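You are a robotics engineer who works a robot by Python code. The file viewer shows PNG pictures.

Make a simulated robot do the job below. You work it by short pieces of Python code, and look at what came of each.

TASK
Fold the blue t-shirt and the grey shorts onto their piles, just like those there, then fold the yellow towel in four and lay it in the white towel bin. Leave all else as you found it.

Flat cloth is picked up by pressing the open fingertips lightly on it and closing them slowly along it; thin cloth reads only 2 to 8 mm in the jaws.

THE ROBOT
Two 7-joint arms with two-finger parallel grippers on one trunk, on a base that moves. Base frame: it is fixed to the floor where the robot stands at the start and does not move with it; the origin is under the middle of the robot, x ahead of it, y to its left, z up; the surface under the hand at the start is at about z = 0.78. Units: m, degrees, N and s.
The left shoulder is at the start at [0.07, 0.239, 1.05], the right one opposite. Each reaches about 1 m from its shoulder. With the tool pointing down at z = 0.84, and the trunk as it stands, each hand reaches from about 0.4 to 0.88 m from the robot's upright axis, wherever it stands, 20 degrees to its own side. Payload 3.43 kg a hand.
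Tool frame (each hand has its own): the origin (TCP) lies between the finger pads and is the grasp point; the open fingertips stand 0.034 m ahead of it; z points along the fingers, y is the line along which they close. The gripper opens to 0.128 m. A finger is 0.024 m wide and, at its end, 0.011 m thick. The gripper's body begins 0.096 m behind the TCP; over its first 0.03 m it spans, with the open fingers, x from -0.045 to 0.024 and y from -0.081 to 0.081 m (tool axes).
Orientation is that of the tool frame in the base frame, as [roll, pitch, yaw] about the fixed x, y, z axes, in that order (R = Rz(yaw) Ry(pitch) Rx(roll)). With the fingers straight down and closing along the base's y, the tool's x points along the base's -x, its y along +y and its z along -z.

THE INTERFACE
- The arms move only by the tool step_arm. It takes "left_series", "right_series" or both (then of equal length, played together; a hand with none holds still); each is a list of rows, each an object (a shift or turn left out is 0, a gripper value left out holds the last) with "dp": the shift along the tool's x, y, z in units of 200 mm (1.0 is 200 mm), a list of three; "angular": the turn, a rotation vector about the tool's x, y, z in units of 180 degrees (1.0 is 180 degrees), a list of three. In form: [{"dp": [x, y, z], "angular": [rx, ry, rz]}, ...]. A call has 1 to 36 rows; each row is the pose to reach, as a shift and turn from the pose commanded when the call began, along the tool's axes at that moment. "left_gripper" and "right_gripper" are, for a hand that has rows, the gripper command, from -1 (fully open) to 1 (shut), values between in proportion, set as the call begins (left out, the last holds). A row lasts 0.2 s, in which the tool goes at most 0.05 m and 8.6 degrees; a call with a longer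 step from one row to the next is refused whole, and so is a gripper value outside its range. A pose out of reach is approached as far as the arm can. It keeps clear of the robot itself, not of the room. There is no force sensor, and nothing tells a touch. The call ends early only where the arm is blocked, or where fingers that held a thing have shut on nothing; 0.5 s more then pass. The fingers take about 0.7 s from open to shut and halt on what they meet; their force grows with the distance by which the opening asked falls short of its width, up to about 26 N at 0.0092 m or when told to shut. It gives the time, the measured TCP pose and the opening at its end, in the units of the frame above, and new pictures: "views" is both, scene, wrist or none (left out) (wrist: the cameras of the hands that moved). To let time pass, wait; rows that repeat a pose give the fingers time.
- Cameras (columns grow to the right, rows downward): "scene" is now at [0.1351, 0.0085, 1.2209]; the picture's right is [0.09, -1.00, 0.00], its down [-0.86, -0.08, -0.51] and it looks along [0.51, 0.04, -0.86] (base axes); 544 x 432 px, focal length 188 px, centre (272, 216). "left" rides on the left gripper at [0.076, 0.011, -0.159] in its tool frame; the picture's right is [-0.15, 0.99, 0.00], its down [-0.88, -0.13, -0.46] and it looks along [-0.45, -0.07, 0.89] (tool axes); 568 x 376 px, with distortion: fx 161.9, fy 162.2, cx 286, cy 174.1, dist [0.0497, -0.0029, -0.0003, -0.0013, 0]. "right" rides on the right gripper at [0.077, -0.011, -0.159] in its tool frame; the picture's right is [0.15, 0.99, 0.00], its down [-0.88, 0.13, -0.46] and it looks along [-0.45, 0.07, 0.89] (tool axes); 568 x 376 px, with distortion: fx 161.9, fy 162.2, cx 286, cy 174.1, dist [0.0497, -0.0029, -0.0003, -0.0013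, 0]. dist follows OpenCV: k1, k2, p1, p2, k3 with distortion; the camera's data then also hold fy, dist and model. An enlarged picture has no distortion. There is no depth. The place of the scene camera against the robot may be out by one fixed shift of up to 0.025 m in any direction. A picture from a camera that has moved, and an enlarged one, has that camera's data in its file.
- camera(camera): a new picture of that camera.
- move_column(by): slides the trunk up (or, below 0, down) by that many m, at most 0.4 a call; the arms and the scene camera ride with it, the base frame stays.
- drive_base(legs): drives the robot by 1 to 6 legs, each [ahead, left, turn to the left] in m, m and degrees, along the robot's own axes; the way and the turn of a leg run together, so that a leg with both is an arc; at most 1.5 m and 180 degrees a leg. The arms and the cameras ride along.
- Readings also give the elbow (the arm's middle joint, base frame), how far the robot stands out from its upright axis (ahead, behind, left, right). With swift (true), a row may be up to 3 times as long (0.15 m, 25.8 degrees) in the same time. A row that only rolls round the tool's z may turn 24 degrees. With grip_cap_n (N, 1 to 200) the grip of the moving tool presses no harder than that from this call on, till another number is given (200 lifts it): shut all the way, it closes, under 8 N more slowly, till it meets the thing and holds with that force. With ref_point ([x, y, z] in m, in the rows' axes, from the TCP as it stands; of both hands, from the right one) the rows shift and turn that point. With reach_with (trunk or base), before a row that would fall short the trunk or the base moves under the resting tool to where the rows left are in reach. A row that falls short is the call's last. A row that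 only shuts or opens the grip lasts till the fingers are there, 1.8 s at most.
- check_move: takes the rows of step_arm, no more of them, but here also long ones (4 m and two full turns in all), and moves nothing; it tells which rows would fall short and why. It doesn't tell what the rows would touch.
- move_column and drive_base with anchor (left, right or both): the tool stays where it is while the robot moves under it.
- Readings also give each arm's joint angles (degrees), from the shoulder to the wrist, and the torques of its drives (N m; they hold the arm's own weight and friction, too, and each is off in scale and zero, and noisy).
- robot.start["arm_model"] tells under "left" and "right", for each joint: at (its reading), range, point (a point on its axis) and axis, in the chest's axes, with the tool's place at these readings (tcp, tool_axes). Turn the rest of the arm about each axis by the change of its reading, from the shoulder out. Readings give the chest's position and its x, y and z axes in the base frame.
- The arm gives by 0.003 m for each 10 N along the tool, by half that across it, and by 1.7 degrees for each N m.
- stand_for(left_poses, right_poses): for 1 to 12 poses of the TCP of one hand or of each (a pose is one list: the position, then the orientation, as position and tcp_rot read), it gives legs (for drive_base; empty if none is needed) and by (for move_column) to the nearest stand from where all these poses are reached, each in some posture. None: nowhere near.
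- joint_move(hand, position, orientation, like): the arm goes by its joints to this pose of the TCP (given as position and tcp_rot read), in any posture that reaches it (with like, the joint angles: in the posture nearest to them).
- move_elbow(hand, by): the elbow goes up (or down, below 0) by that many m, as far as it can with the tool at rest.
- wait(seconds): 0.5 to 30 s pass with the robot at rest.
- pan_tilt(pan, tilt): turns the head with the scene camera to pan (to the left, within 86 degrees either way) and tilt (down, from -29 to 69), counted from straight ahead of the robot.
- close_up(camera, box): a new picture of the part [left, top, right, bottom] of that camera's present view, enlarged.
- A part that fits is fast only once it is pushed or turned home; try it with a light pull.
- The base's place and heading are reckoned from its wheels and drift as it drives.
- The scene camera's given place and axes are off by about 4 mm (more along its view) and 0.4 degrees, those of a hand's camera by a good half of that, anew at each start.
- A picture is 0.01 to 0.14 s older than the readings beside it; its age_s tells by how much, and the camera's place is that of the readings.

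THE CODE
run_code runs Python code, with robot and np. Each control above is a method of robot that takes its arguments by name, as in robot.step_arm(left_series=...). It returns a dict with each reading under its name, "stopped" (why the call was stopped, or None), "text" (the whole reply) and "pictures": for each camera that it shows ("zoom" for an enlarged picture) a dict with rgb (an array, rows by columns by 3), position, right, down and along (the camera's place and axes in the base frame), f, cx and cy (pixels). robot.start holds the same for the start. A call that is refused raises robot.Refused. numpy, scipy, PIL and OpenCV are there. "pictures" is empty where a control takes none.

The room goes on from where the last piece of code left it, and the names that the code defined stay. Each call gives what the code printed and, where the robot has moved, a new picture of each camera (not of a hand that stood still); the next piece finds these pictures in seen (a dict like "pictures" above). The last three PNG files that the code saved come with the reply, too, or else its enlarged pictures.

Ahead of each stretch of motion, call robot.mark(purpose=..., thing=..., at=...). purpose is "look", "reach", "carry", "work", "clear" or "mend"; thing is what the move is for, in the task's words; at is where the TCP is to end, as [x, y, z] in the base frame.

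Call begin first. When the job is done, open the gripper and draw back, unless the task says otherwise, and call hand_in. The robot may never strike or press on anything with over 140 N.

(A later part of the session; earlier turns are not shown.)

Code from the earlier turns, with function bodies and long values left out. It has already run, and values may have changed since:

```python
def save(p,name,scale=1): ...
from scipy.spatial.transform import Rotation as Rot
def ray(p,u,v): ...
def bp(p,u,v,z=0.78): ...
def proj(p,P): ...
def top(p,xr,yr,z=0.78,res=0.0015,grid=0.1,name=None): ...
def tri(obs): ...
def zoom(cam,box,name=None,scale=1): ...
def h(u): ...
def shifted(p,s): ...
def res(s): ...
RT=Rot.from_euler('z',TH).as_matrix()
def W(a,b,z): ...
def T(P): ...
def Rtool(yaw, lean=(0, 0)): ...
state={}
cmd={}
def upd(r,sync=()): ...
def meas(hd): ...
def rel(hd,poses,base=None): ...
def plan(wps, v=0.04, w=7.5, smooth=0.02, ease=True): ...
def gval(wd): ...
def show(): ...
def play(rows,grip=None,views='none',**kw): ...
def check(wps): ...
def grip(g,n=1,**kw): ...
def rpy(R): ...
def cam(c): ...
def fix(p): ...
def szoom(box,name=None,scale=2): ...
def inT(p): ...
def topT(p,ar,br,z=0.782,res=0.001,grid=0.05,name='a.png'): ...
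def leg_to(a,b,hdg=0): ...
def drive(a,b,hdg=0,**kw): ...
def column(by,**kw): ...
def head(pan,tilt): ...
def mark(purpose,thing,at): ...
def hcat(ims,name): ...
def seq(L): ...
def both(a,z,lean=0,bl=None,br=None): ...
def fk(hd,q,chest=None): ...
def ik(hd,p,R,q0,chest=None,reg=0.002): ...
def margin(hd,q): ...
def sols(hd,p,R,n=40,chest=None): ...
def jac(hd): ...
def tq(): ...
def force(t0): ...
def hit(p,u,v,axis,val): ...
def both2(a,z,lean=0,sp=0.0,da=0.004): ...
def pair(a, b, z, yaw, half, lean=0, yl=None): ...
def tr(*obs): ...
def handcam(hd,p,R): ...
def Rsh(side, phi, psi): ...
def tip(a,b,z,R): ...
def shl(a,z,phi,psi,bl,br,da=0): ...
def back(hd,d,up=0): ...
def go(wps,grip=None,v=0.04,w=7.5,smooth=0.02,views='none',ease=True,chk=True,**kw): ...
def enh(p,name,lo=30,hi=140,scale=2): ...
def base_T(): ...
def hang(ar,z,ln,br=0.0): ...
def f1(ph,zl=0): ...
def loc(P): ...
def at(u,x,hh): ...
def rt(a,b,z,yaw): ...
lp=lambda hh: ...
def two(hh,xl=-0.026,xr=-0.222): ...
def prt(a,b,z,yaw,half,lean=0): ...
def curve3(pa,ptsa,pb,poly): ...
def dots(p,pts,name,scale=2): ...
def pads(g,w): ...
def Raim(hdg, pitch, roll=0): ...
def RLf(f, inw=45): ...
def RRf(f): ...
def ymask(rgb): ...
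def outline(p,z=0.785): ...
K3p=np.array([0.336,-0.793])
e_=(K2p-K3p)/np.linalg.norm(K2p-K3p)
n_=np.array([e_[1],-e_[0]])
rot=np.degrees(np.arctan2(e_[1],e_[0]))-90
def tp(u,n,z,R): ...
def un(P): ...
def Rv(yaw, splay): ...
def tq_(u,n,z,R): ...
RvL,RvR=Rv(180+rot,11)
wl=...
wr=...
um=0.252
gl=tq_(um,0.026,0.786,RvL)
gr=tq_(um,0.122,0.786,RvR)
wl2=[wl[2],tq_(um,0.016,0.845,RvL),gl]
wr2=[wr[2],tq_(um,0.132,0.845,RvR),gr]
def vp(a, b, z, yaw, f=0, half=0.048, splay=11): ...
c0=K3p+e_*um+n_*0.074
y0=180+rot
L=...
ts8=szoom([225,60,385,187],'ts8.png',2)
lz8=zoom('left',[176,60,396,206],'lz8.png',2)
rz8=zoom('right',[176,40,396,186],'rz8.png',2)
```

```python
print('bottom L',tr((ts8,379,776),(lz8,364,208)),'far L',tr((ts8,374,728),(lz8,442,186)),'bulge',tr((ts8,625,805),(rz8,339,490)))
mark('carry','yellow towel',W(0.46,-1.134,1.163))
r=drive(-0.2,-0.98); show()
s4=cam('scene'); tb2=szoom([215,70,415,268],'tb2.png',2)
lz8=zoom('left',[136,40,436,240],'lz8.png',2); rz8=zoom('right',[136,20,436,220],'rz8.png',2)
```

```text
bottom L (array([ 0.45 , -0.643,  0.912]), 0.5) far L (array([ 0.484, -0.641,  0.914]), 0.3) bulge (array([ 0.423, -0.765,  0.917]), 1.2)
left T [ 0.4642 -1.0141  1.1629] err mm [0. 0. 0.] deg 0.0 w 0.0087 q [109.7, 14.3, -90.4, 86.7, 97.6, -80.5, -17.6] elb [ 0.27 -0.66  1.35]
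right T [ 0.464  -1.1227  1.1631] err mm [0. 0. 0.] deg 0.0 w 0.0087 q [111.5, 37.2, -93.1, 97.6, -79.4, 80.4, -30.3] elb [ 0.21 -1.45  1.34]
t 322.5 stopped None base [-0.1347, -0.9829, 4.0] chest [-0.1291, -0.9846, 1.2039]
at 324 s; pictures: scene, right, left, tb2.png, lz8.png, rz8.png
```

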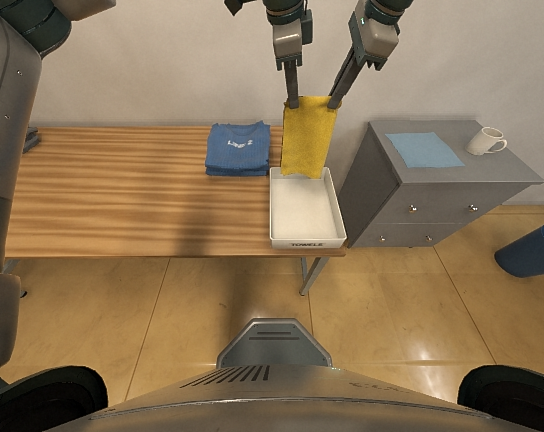

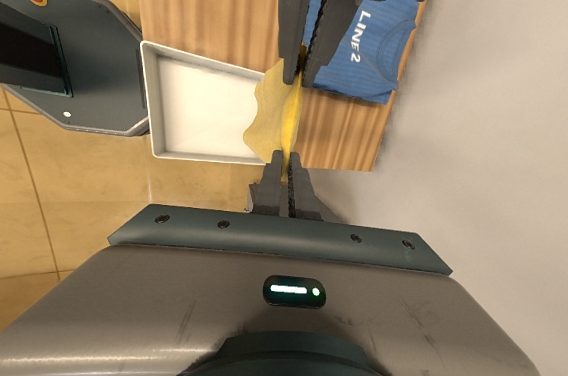

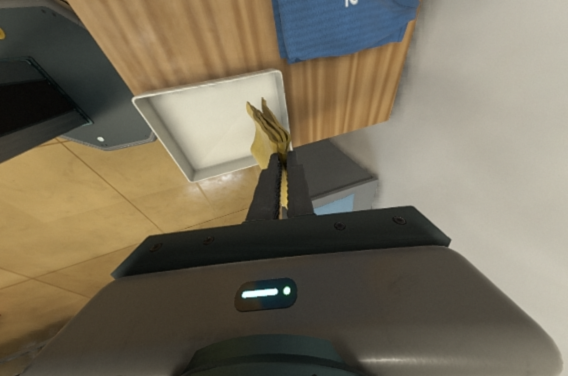

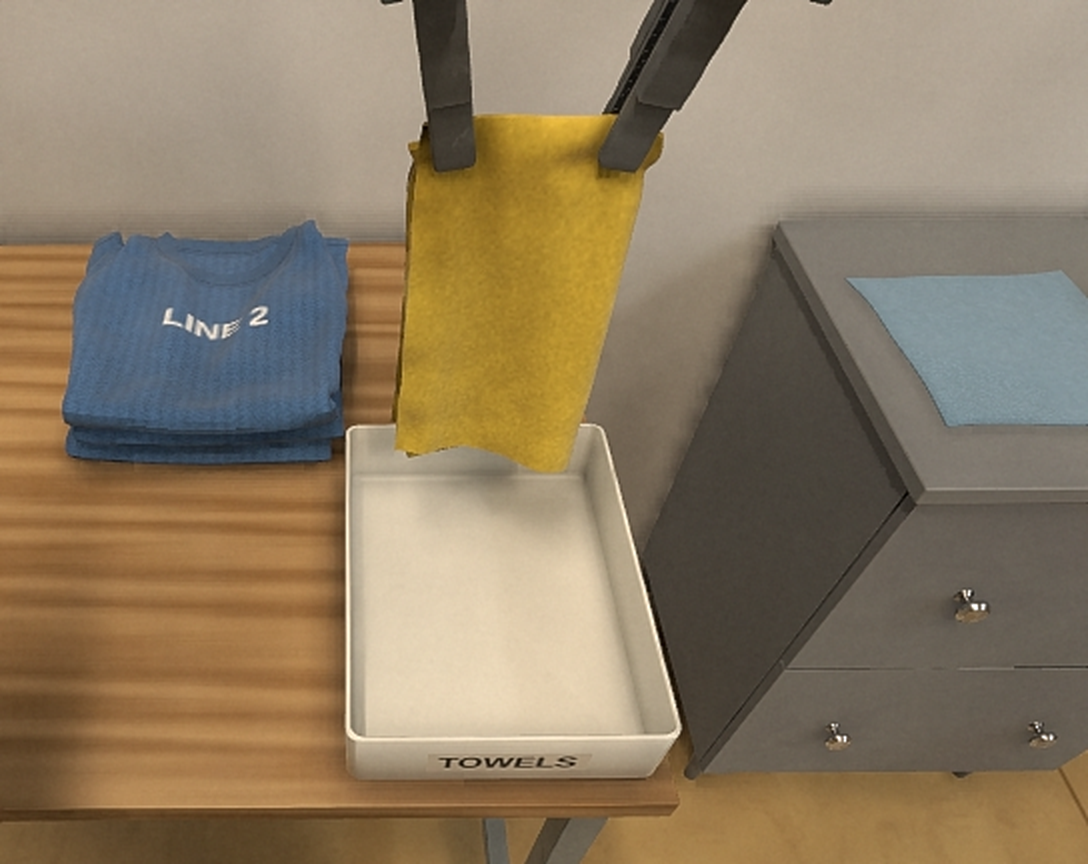

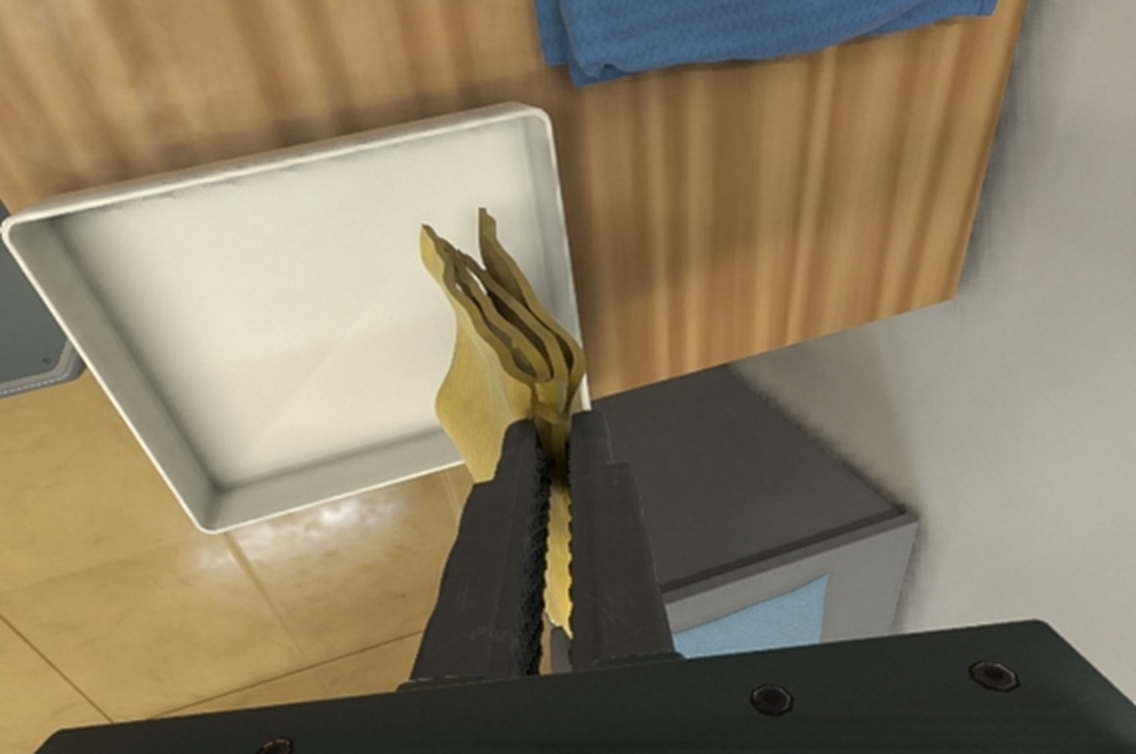

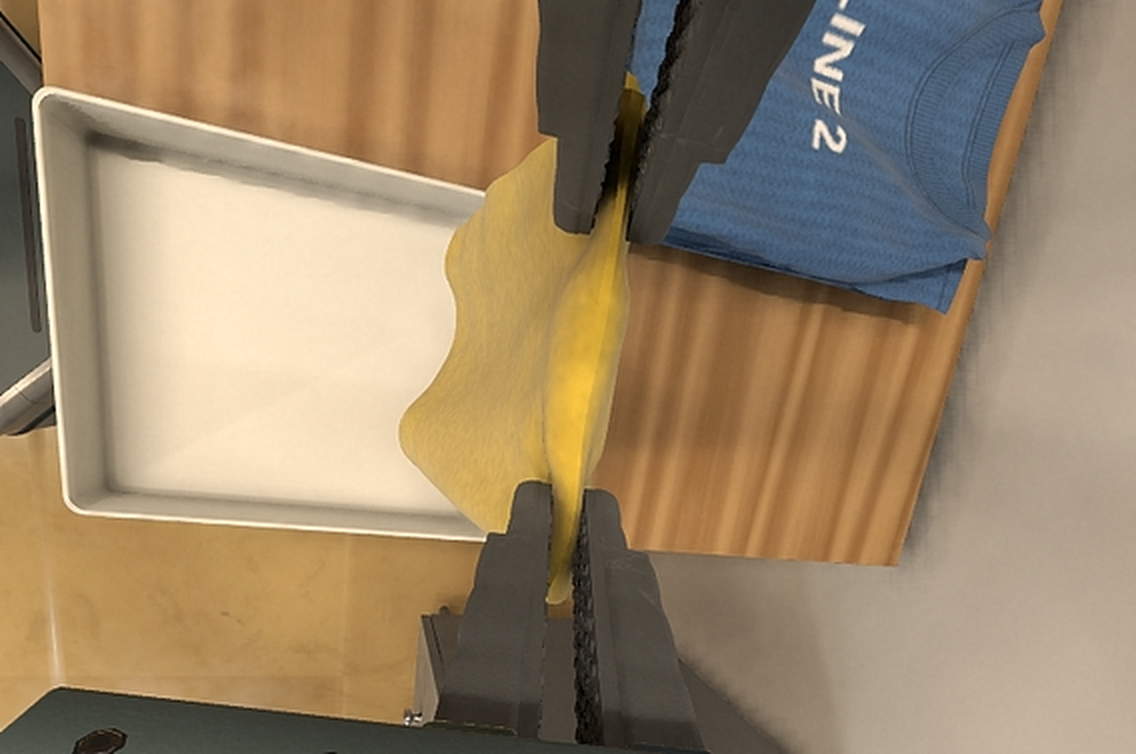

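```python
print('NL',tr((tb2,349,735),(lz8,6,228),(rz8,38,91)))
print('NR',tr((tb2,678,733),(lz8,207,530),(rz8,68,509)))
print('FL',tr((tb2,349,427),(lz8,545,113)))
print('FR',hit(tb2,h(600),h(426),2,0.862).round(3))
print('floor NL',tr((lz8,52,215),(rz8,90,135)),'floor NR',tr((lz8,217,490),(rz8,108,490)), 'floor FL',tr((tb2,364,477),(lz8,527,122)))
print('bottom L',tr((tb2,396,450),(lz8,423,225)),'far L',tr((tb2,393,423),(lz8,483,208)),'bulge',tr((tb2,555,472),(rz8,399,432)))
a=topT(rz8,(0.18,0.60),(-1.26,-0.92),z=0.862,res=0.0006,name='a.png')
a=topT(lz8,(0.18,0.60),(-1.26,-0.92),z=0.862,res=0.0006,name='b.png')
```

```text
NL (array([ 0.23 , -0.963,  0.852]), 1.9)
NR (array([ 0.232, -1.195,  0.852]), 2.3)
FL (array([ 0.55 , -0.959,  0.858]), 0.4)
FR [ 0.546 -1.19   0.862]
floor NL (array([ 0.233, -0.968,  0.795]), 0.7) floor NR (array([ 0.229, -1.197,  0.783]), 0.2) floor FL (array([ 0.553, -0.971,  0.79 ]), 1.2)
bottom L (array([ 0.456, -0.996,  0.915]), 1.2) far L (array([ 0.492, -0.995,  0.911]), 1.1) bulge (array([ 0.427, -1.119,  0.919]), 1.9)
at 324 s; pictures: a.png, b.png
```

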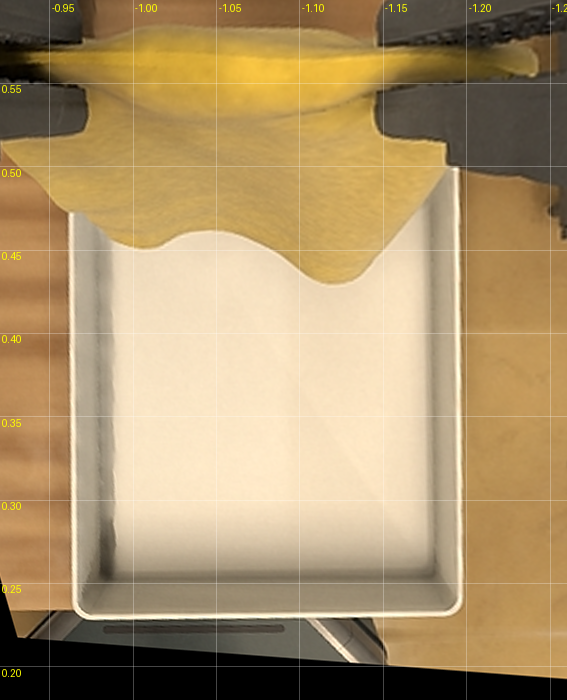

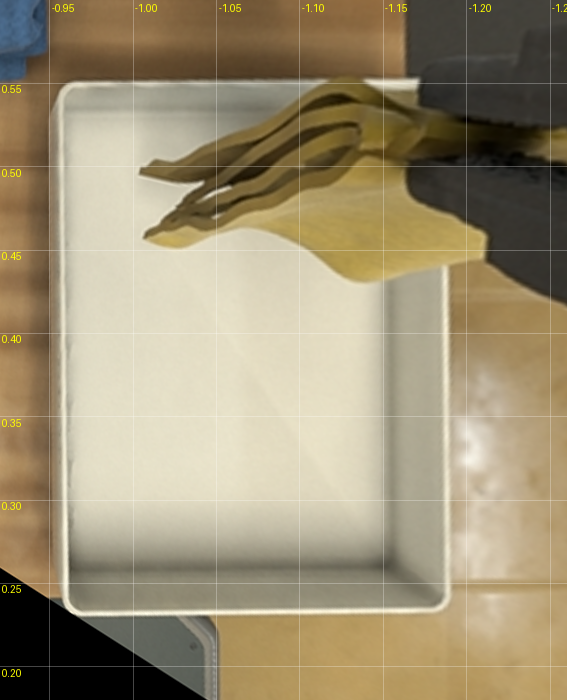

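```python
bc=-1.079
pts=[(0.56,1.115,20),(0.62,1.088,22),(0.605,1.04,24),(0.48,1.005,25),(0.42,0.962,25),(0.37,0.91,25),(0.33,0.857,25),(0.303,0.816,25)]
L=[vp(a_,bc,z_,90,f=f_) for a_,z_,f_ in pts]
print(check(seq(L)))
mark('carry','yellow towel',L[-1]['right'][0])
r=go(seq(L),v=[0.035,0.03,0.025,0.028,0.028,0.028,0.025,0.022],smooth=0.012)
show()
tb3=szoom([245,140,385,251],'tb3.png',2)
lz8=zoom('left',[176,60,476,260],'lz8.png',2); rz8=zoom('right',[176,20,476,220],'rz8.png',2)
```

```text
every row is in reach
left T [ 0.2892 -1.0265  0.8461] err mm [ 0.3 -2.  -0.1] deg 0.4 w 0.0085 q [86.1, 12.0, -111.3, 124.3, 45.8, -76.0, 29.6] elb [ 0.3  -0.68  1.16]
right T [ 0.2888 -1.1356  0.846 ] err mm [-0.1 -2.1 -0.2] deg 0.4 w 0.0087 q [80.9, 47.3, -108.7, 138.2, -140.9, 70.3, 9.9] elb [ 0.18 -1.51  1.14]
t 329.8 stopped None base [-0.1346, -0.9834, 4.0] chest [-0.1299, -0.9877, 1.1989]
at 330 s; pictures: scene, right, left, tb3.png, lz8.png, rz8.png
```

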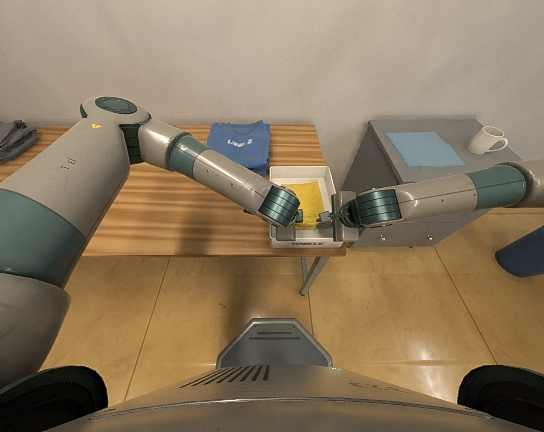

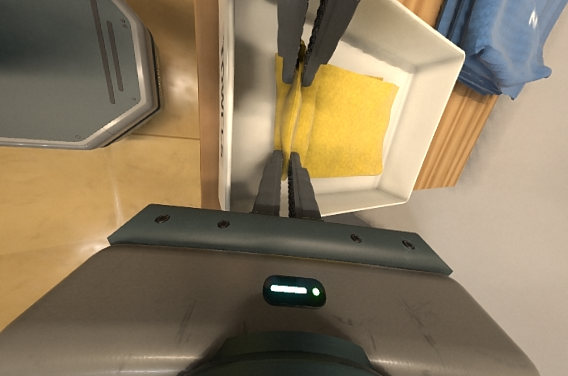

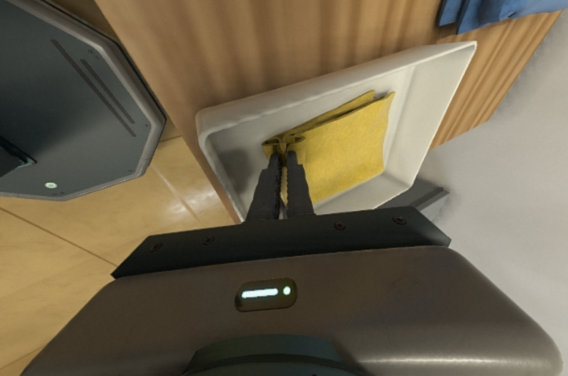

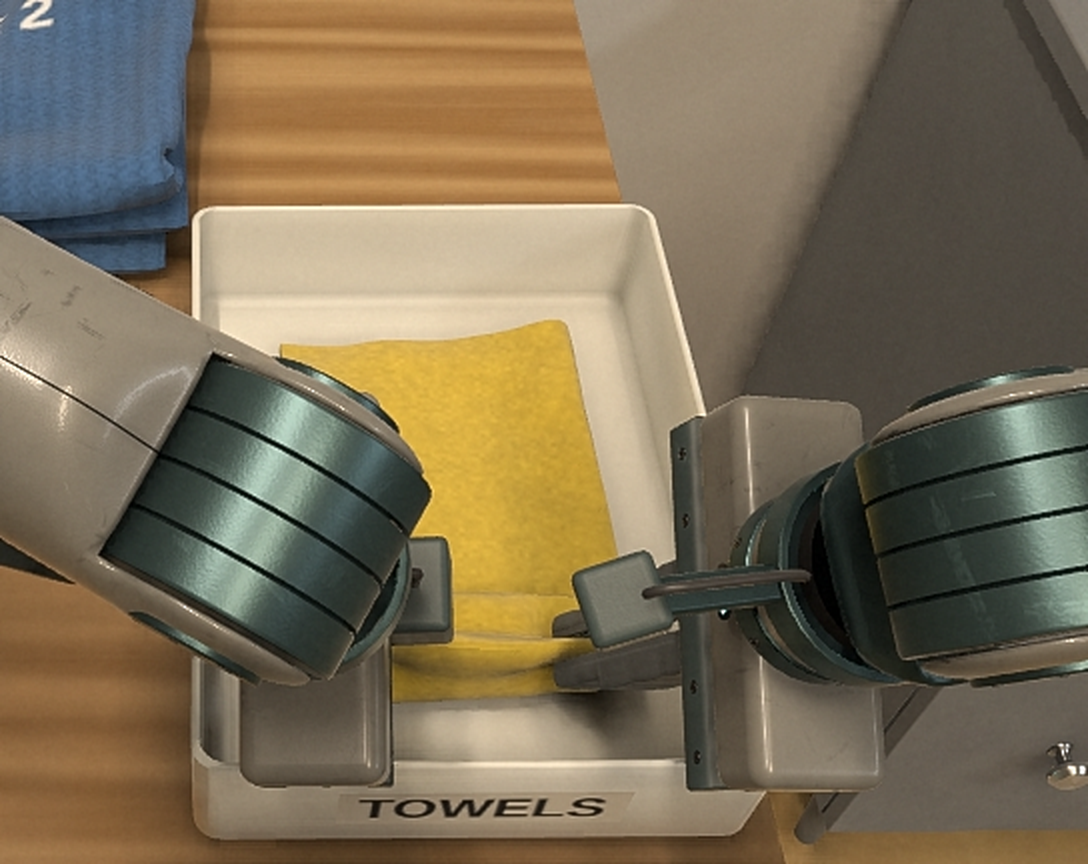

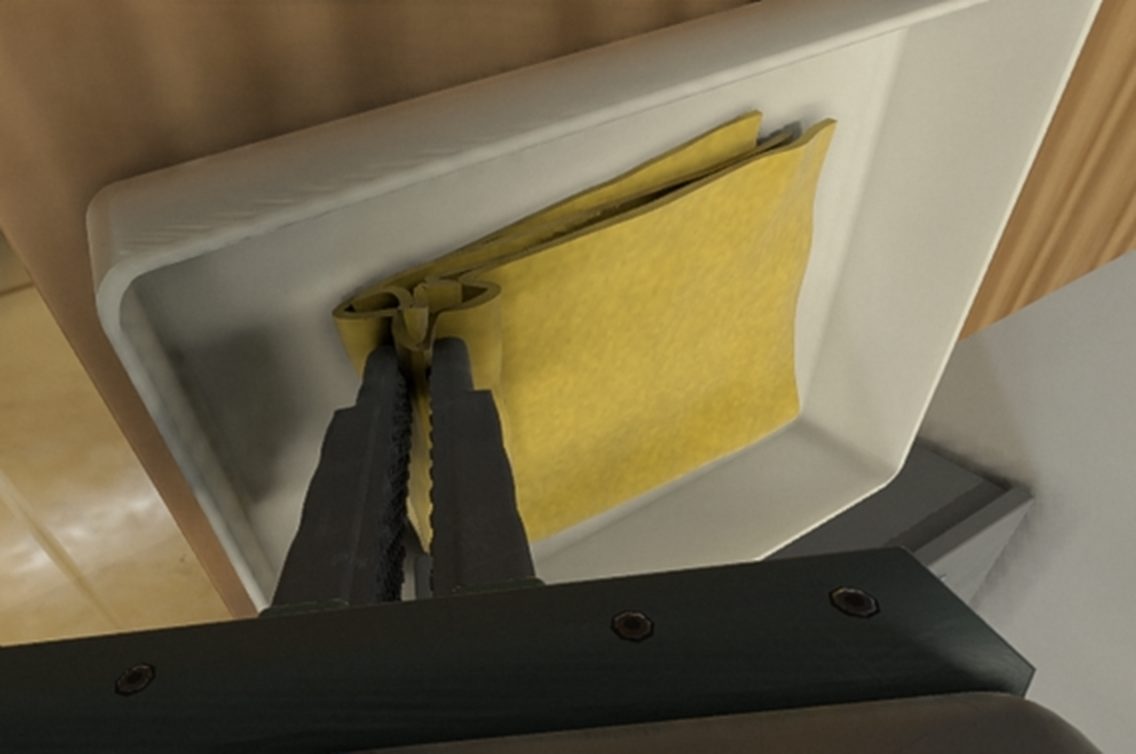

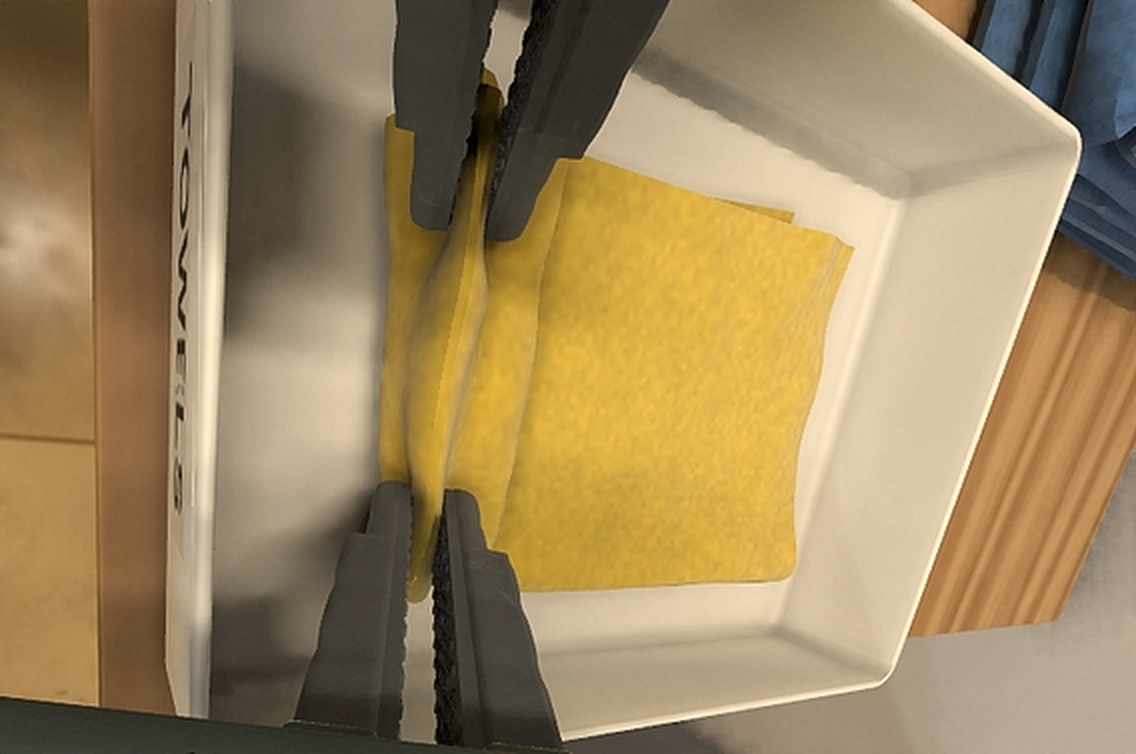

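```python
print('top L',tr((lz8,835,120),(rz8,855,247),(tb3,281,344)))
print('bot L',tr((lz8,759,111),(rz8,794,212)))
print('top R',tr((lz8,799,415),(rz8,793,577),(tb3,562,322)))
print('pleat',tr((lz8,498,287),(rz8,570,160)),'near bulge',tr((lz8,335,315),(rz8,388,116)))
print('floor FL',tr((lz8,903,30),(rz8,908,198)),'floor FR',tr((rz8,778,632),(tb3,618,297)),'rim FR',tr((lz8,897,475),(rz8,888,683)))
lz9=zoom('left',[245,110,335,170],'lz9.png',2)
lz10=zoom('left',[330,70,420,130],'lz10.png',2)
```

```text
top L (array([ 0.505, -1.003,  0.802]), 3.0)
bot L (array([ 0.472, -0.994,  0.791]), 1.6)
top R (array([ 0.511, -1.151,  0.815]), 0.9)
pleat (array([ 0.336, -1.015,  0.813]), 2.2) near bulge (array([ 0.283, -1.014,  0.793]), 0.6)
floor FL (array([ 0.529, -0.977,  0.803]), 1.2) floor FR (array([ 0.555, -1.193,  0.791]), 0.2) rim FR (array([ 0.56 , -1.197,  0.849]), 0.9)
at 330 s; pictures: lz9.png, lz10.png
```

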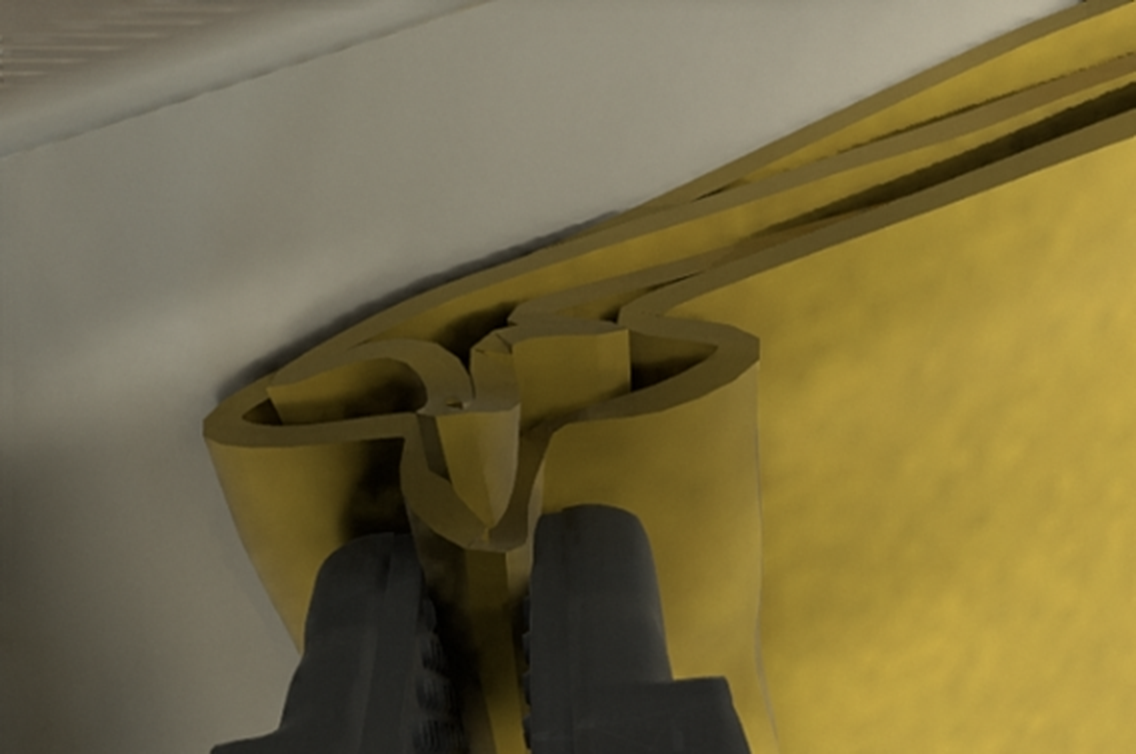

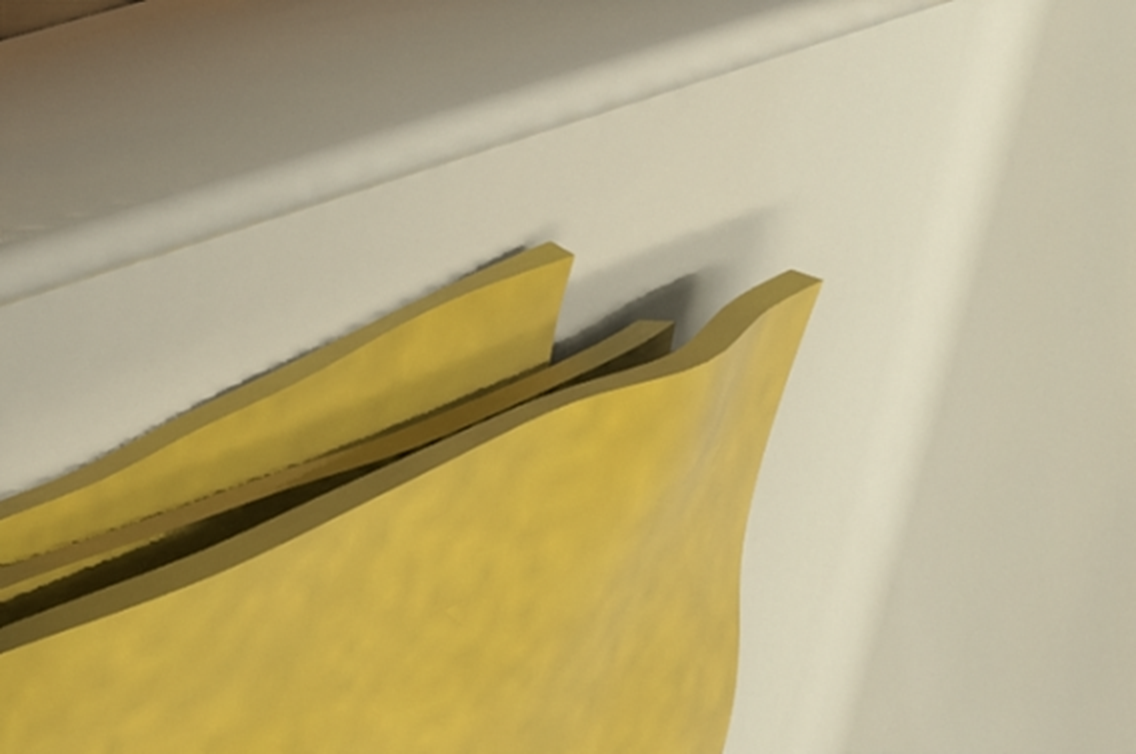

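```python
pts=[(0.33,0.89,25),(0.43,1.02,23),(0.51,1.095,22),(0.62,1.09,24),(0.615,1.03,26),(0.50,0.998,30),(0.43,0.938,33),(0.39,0.868,35),(0.367,0.829,35),(0.335,0.823,34),(0.300,0.823,32)]
L=[vp(a_,bc,z_,90,f=f_) for a_,z_,f_ in pts]
print(check(seq(L)))
mark('mend','yellow towel',L[-1]['right'][0])
r=go(seq(L),v=[0.035,0.04,0.035,0.03,0.025,0.028,0.028,0.028,0.025,0.02,0.018],smooth=0.012)
show()
tb3=szoom([245,140,385,251],'tb3.png',2)
lz8=zoom('left',[176,60,476,260],'lz8.png',2); rz8=zoom('right',[176,20,476,220],'rz8.png',2)
```

```text
every row is in reach
left T [ 0.2827 -1.0261  0.851 ] err mm [ 0.3 -1.6 -0.3] deg 0.4 w 0.0085 q [83.9, 10.5, -112.1, 127.8, 37.2, -84.2, 33.3] elb [ 0.29 -0.69  1.14]
right T [ 0.2822 -1.1359  0.8503] err mm [-0.2 -2.4 -1. ] deg 0.4 w 0.0085 q [77.2, 47.8, -108.9, 142.2, -152.5, 75.2, 13.0] elb [ 0.18 -1.51  1.12]
t 337.0 stopped None base [-0.1346, -0.9834, 4.0] chest [-0.1299, -0.9878, 1.1996]
at 337 s; pictures: scene, right, left, tb3.png, lz8.png, rz8.png
```

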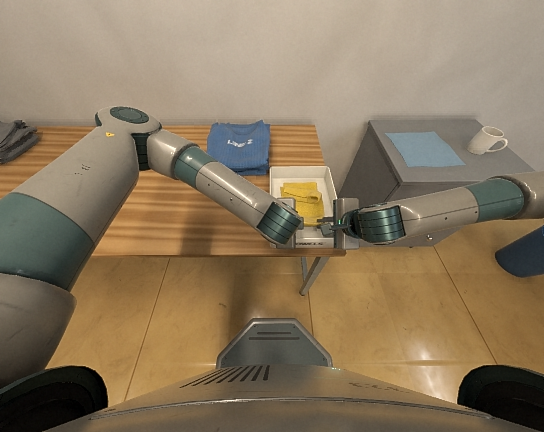

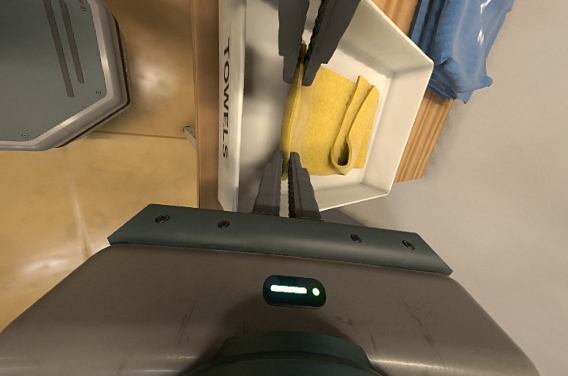

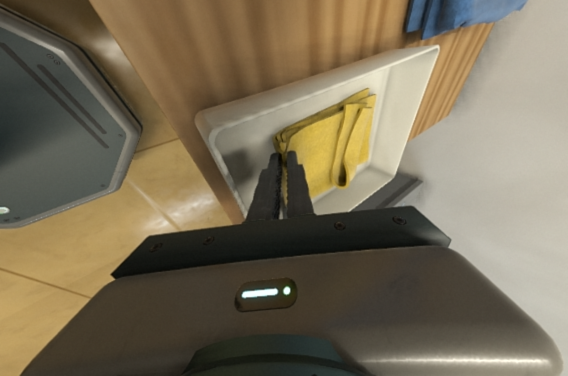

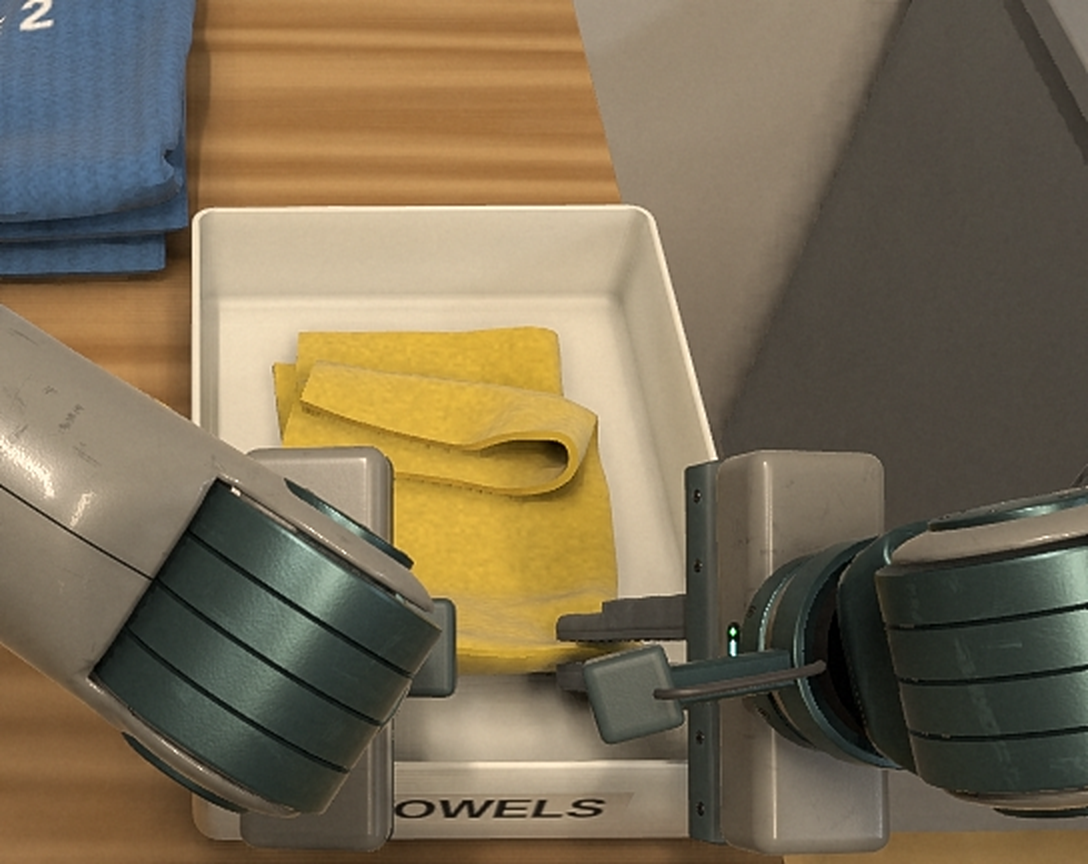

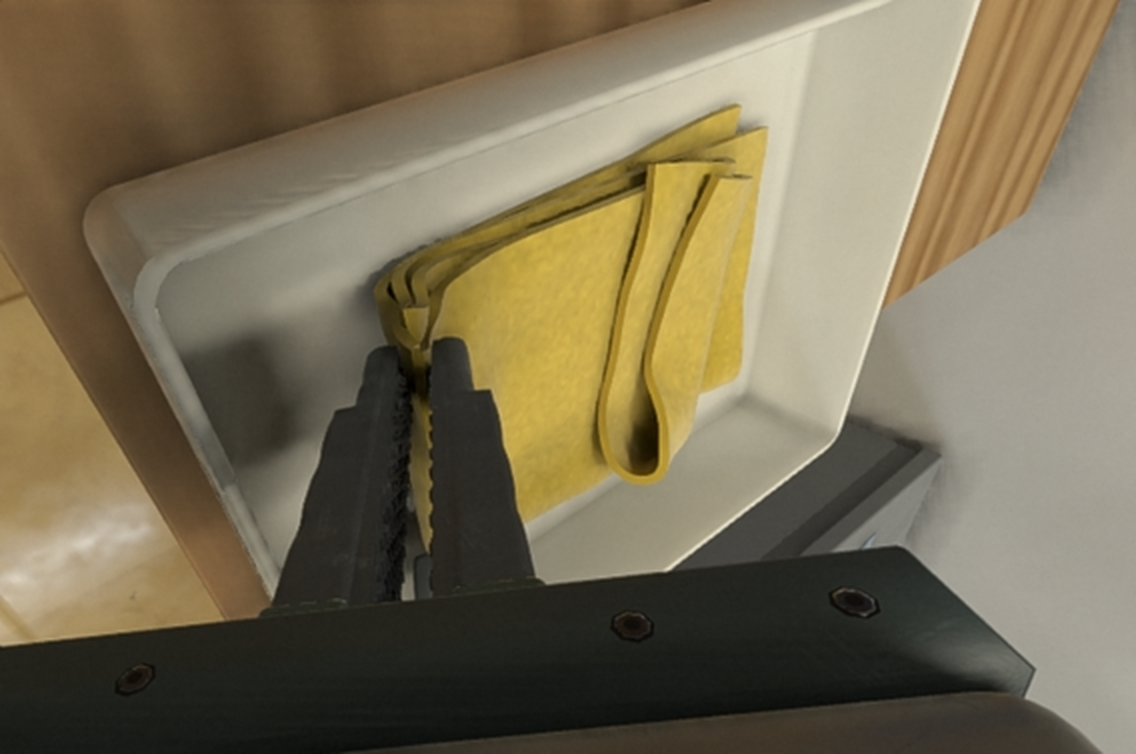

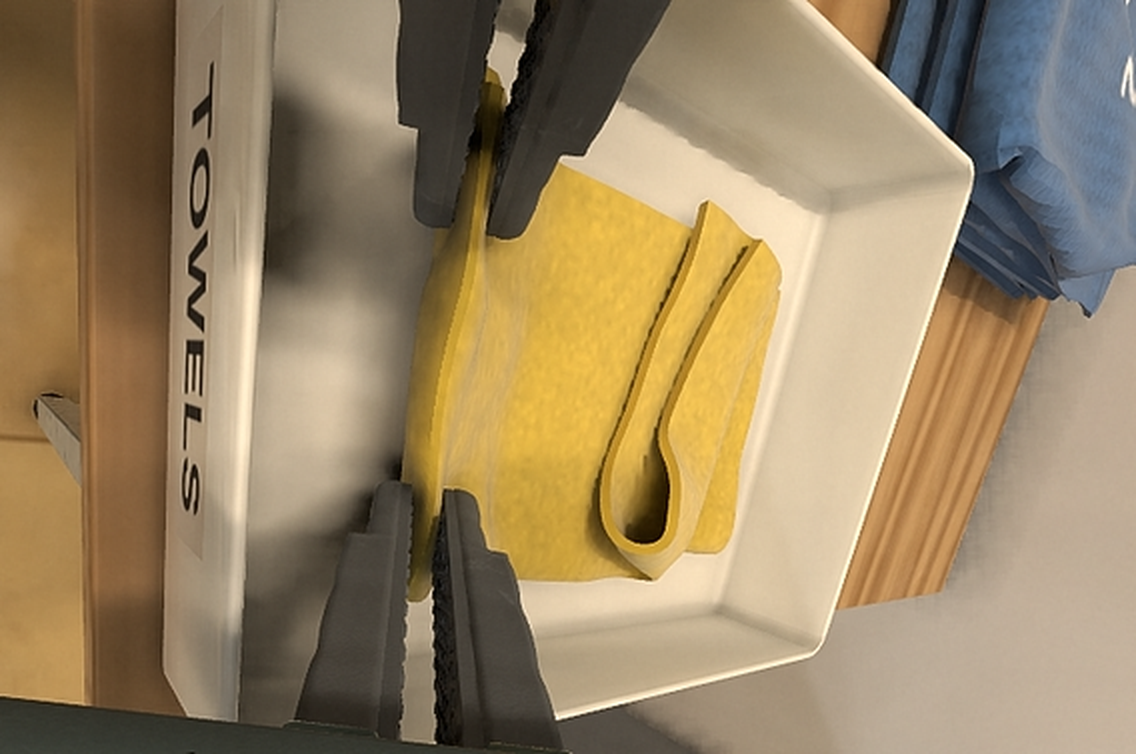

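```python
print('flap lower corner',tr((lz8,651,165),(rz8,706,202)))
print('flap upper corner',tr((lz8,714,176),(rz8,757,240),(tb3,302,402)))
print('flap fold left',tr((lz8,751,178),(tb3,316,363)))
print('2nd layer corner',tr((lz8,767,128),(tb3,299,331)),'bottom corner',tr((lz8,739,106),(tb3,273,364)))
print('bottom right',tr((rz8,725,550),(tb3,555,329)))
loopR=[(706,202),(690,250),(655,325),(625,410),(604,470),(602,510),(615,545),(640,552),(665,540),(676,500),(670,450),(665,420),(685,365),(720,295),(757,240)]
E=curve3(tb3,[(400,473),(450,482),(500,491),(540,492),(570,478),(576,455),(555,435),(510,437),(470,448),(400,436),(350,420)],rz8,loopR)
print('floor z',tr((rz8,722,612),(lz8,742,396)))
```

```text
flap lower corner (array([ 0.421, -1.002,  0.81 ]), 1.6)
flap upper corner (array([ 0.447, -1.011,  0.821]), 2.7)
flap fold left (array([ 0.479, -1.021,  0.816]), 1.9)
2nd layer corner (array([ 0.528, -1.015,  0.79 ]), 1.9) bottom corner (array([ 0.504, -1.   ,  0.789]), 1.8)
bottom right (array([ 0.516, -1.149,  0.805]), 0.5)
(400, 473) [ 0.37  -1.051  0.862] [717. 301.] 0.0
(450, 482) [ 0.417 -1.086  0.798] [624. 412.] 0.3
(500, 491) [ 0.357 -1.093  0.866] [668. 438.] 0.0
(540, 492) [ 0.344 -1.107  0.881] [675. 488.] 0.2
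(570, 478) [ 0.359 -1.123  0.872] [666. 536.] 0.1
(576, 455) [ 0.41  -1.142  0.828] [640. 552.] 0.0
(555, 435) [ 0.489 -1.157  0.751] [613. 539.] 0.0
(510, 437) [ 0.524 -1.143  0.708] [602. 503.] 0.0
(470, 448) [ 0.505 -1.115  0.72 ] [606. 463.] 0.3
(400, 436) [ 0.439 -1.061  0.807] [685. 364.] 0.0
(350, 420) [ 0.549 -1.05   0.694] [641. 365.] 0.0
floor z (array([ 0.555, -1.193,  0.79 ]), 2.3)
at 337 s; pictures: none, as the robot has not moved
```

```python
gr=cmd['right']
w1=[(gr[0]-0.045*gr[1][:,2],gr[1]),tip(0.33,-1.128,0.895,Rtool(72,(17,8)))]
w2=[tip(0.382,-1.095,0.875,Rtool(12,(4,0))),tip(0.385,-1.083,0.83,Rtool(0,(3,0))),tip(0.395,-1.083,0.806,Rtool(0,(4,0))),tip(0.505,-1.083,0.805,Rtool(0,(14,0))),tip(0.52,-1.083,0.835,Rtool(0,(15,0))),tip(0.50,-1.09,0.90,Rtool(0,(12,0)))]
print(check({'right':w1+w2}))
mark('mend','yellow towel',w2[3][0])
r=grip({'right':0.028})
r=go({'right':w1},v=[0.022,0.035],smooth=0.01)
r=go({'right':w2},grip={'right':0.072},v=[0.035,0.03,0.02,0.018,0.022,0.035],w=8,smooth=0.006)
show()
tb3=szoom([245,140,385,251],'tb3.png',2)
lz8=zoom('left',[176,60,476,260],'lz8.png',2); rz8=zoom('right',[156,60,416,232],'rz8.png',2)
```

```text
right hand would fall short: row 1, 2 (row 1: joint 4 at its end (1 is at the shoulder); short by 0.03 m and 0.0 degrees; another posture of the arm reaches the last pose; with reach_with the robot looks for a place from which the rows are in reach)
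Traceback (most recent call last):
  File "code125", line 7, in <module>
    r=go({'right':w1},v=[0.022,0.035],smooth=0.01)
  File "code49", line 8, in go
    if not c.startswith('every'): raise RuntimeError(c)
                                  ^^^^^^^^^^^^^^^^^^^^^
RuntimeError: right hand would fall short: row 2, 3 (row 2: joint 4 at its end (1 is at the shoulder); short by 0.015 m and 0.0 degrees; another posture of the arm reaches the last pose; with reach_with the robot looks for a place from which the rows are in reach)
at 338 s; pictures: scene, right
```

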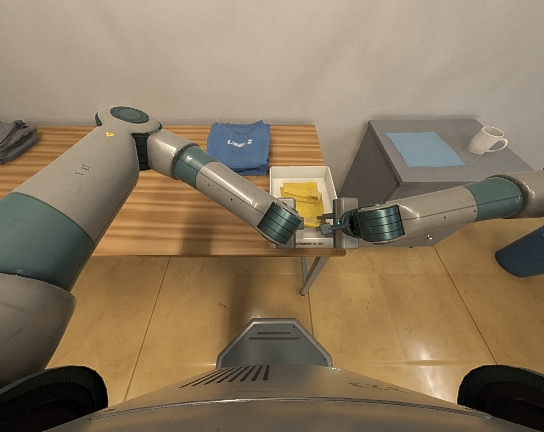

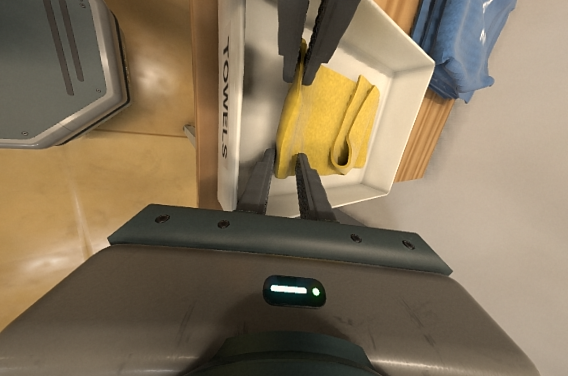

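```python
w1=[tip(0.287,-1.138,0.864,Rtool(88,(22,10))),tip(0.33,-1.128,0.895,Rtool(70,(13,8)))]
print(check({'right':w1+w2}))
r=go({'right':w1},v=[0.022,0.035],smooth=0.01)
r=go({'right':w2},grip={'right':0.072},v=[0.035,0.03,0.02,0.018,0.022,0.035],w=8,smooth=0.006)
show()
tb3=szoom([245,140,385,251],'tb3.png',2)
lz8=zoom('left',[176,60,476,260],'lz8.png',2); rz8=zoom('right',[156,60,416,232],'rz8.png',2)
```

```text
every row is in reach
left T [ 0.2829 -1.0254  0.851 ] err mm [ 0.6 -0.9 -0.3] deg 0.4 w 0.0085 q [84.1, 10.4, -112.0, 128.0, 37.4, -84.5, 33.4] elb [ 0.29 -0.69  1.14]
right T [ 0.4935 -1.0914  0.933 ] err mm [ 0.6 -1.4 -0.3] deg 0.2 w 0.0722 q [89.5, 27.5, -94.1, 92.6, -101.9, 80.6, 66.9] elb [ 0.27 -1.38  1.19]
t 344.9 stopped None base [-0.1346, -0.9834, 4.0] chest [-0.1291, -0.9871, 1.1985]
at 345 s; pictures: scene, right, tb3.png, lz8.png, rz8.png
```

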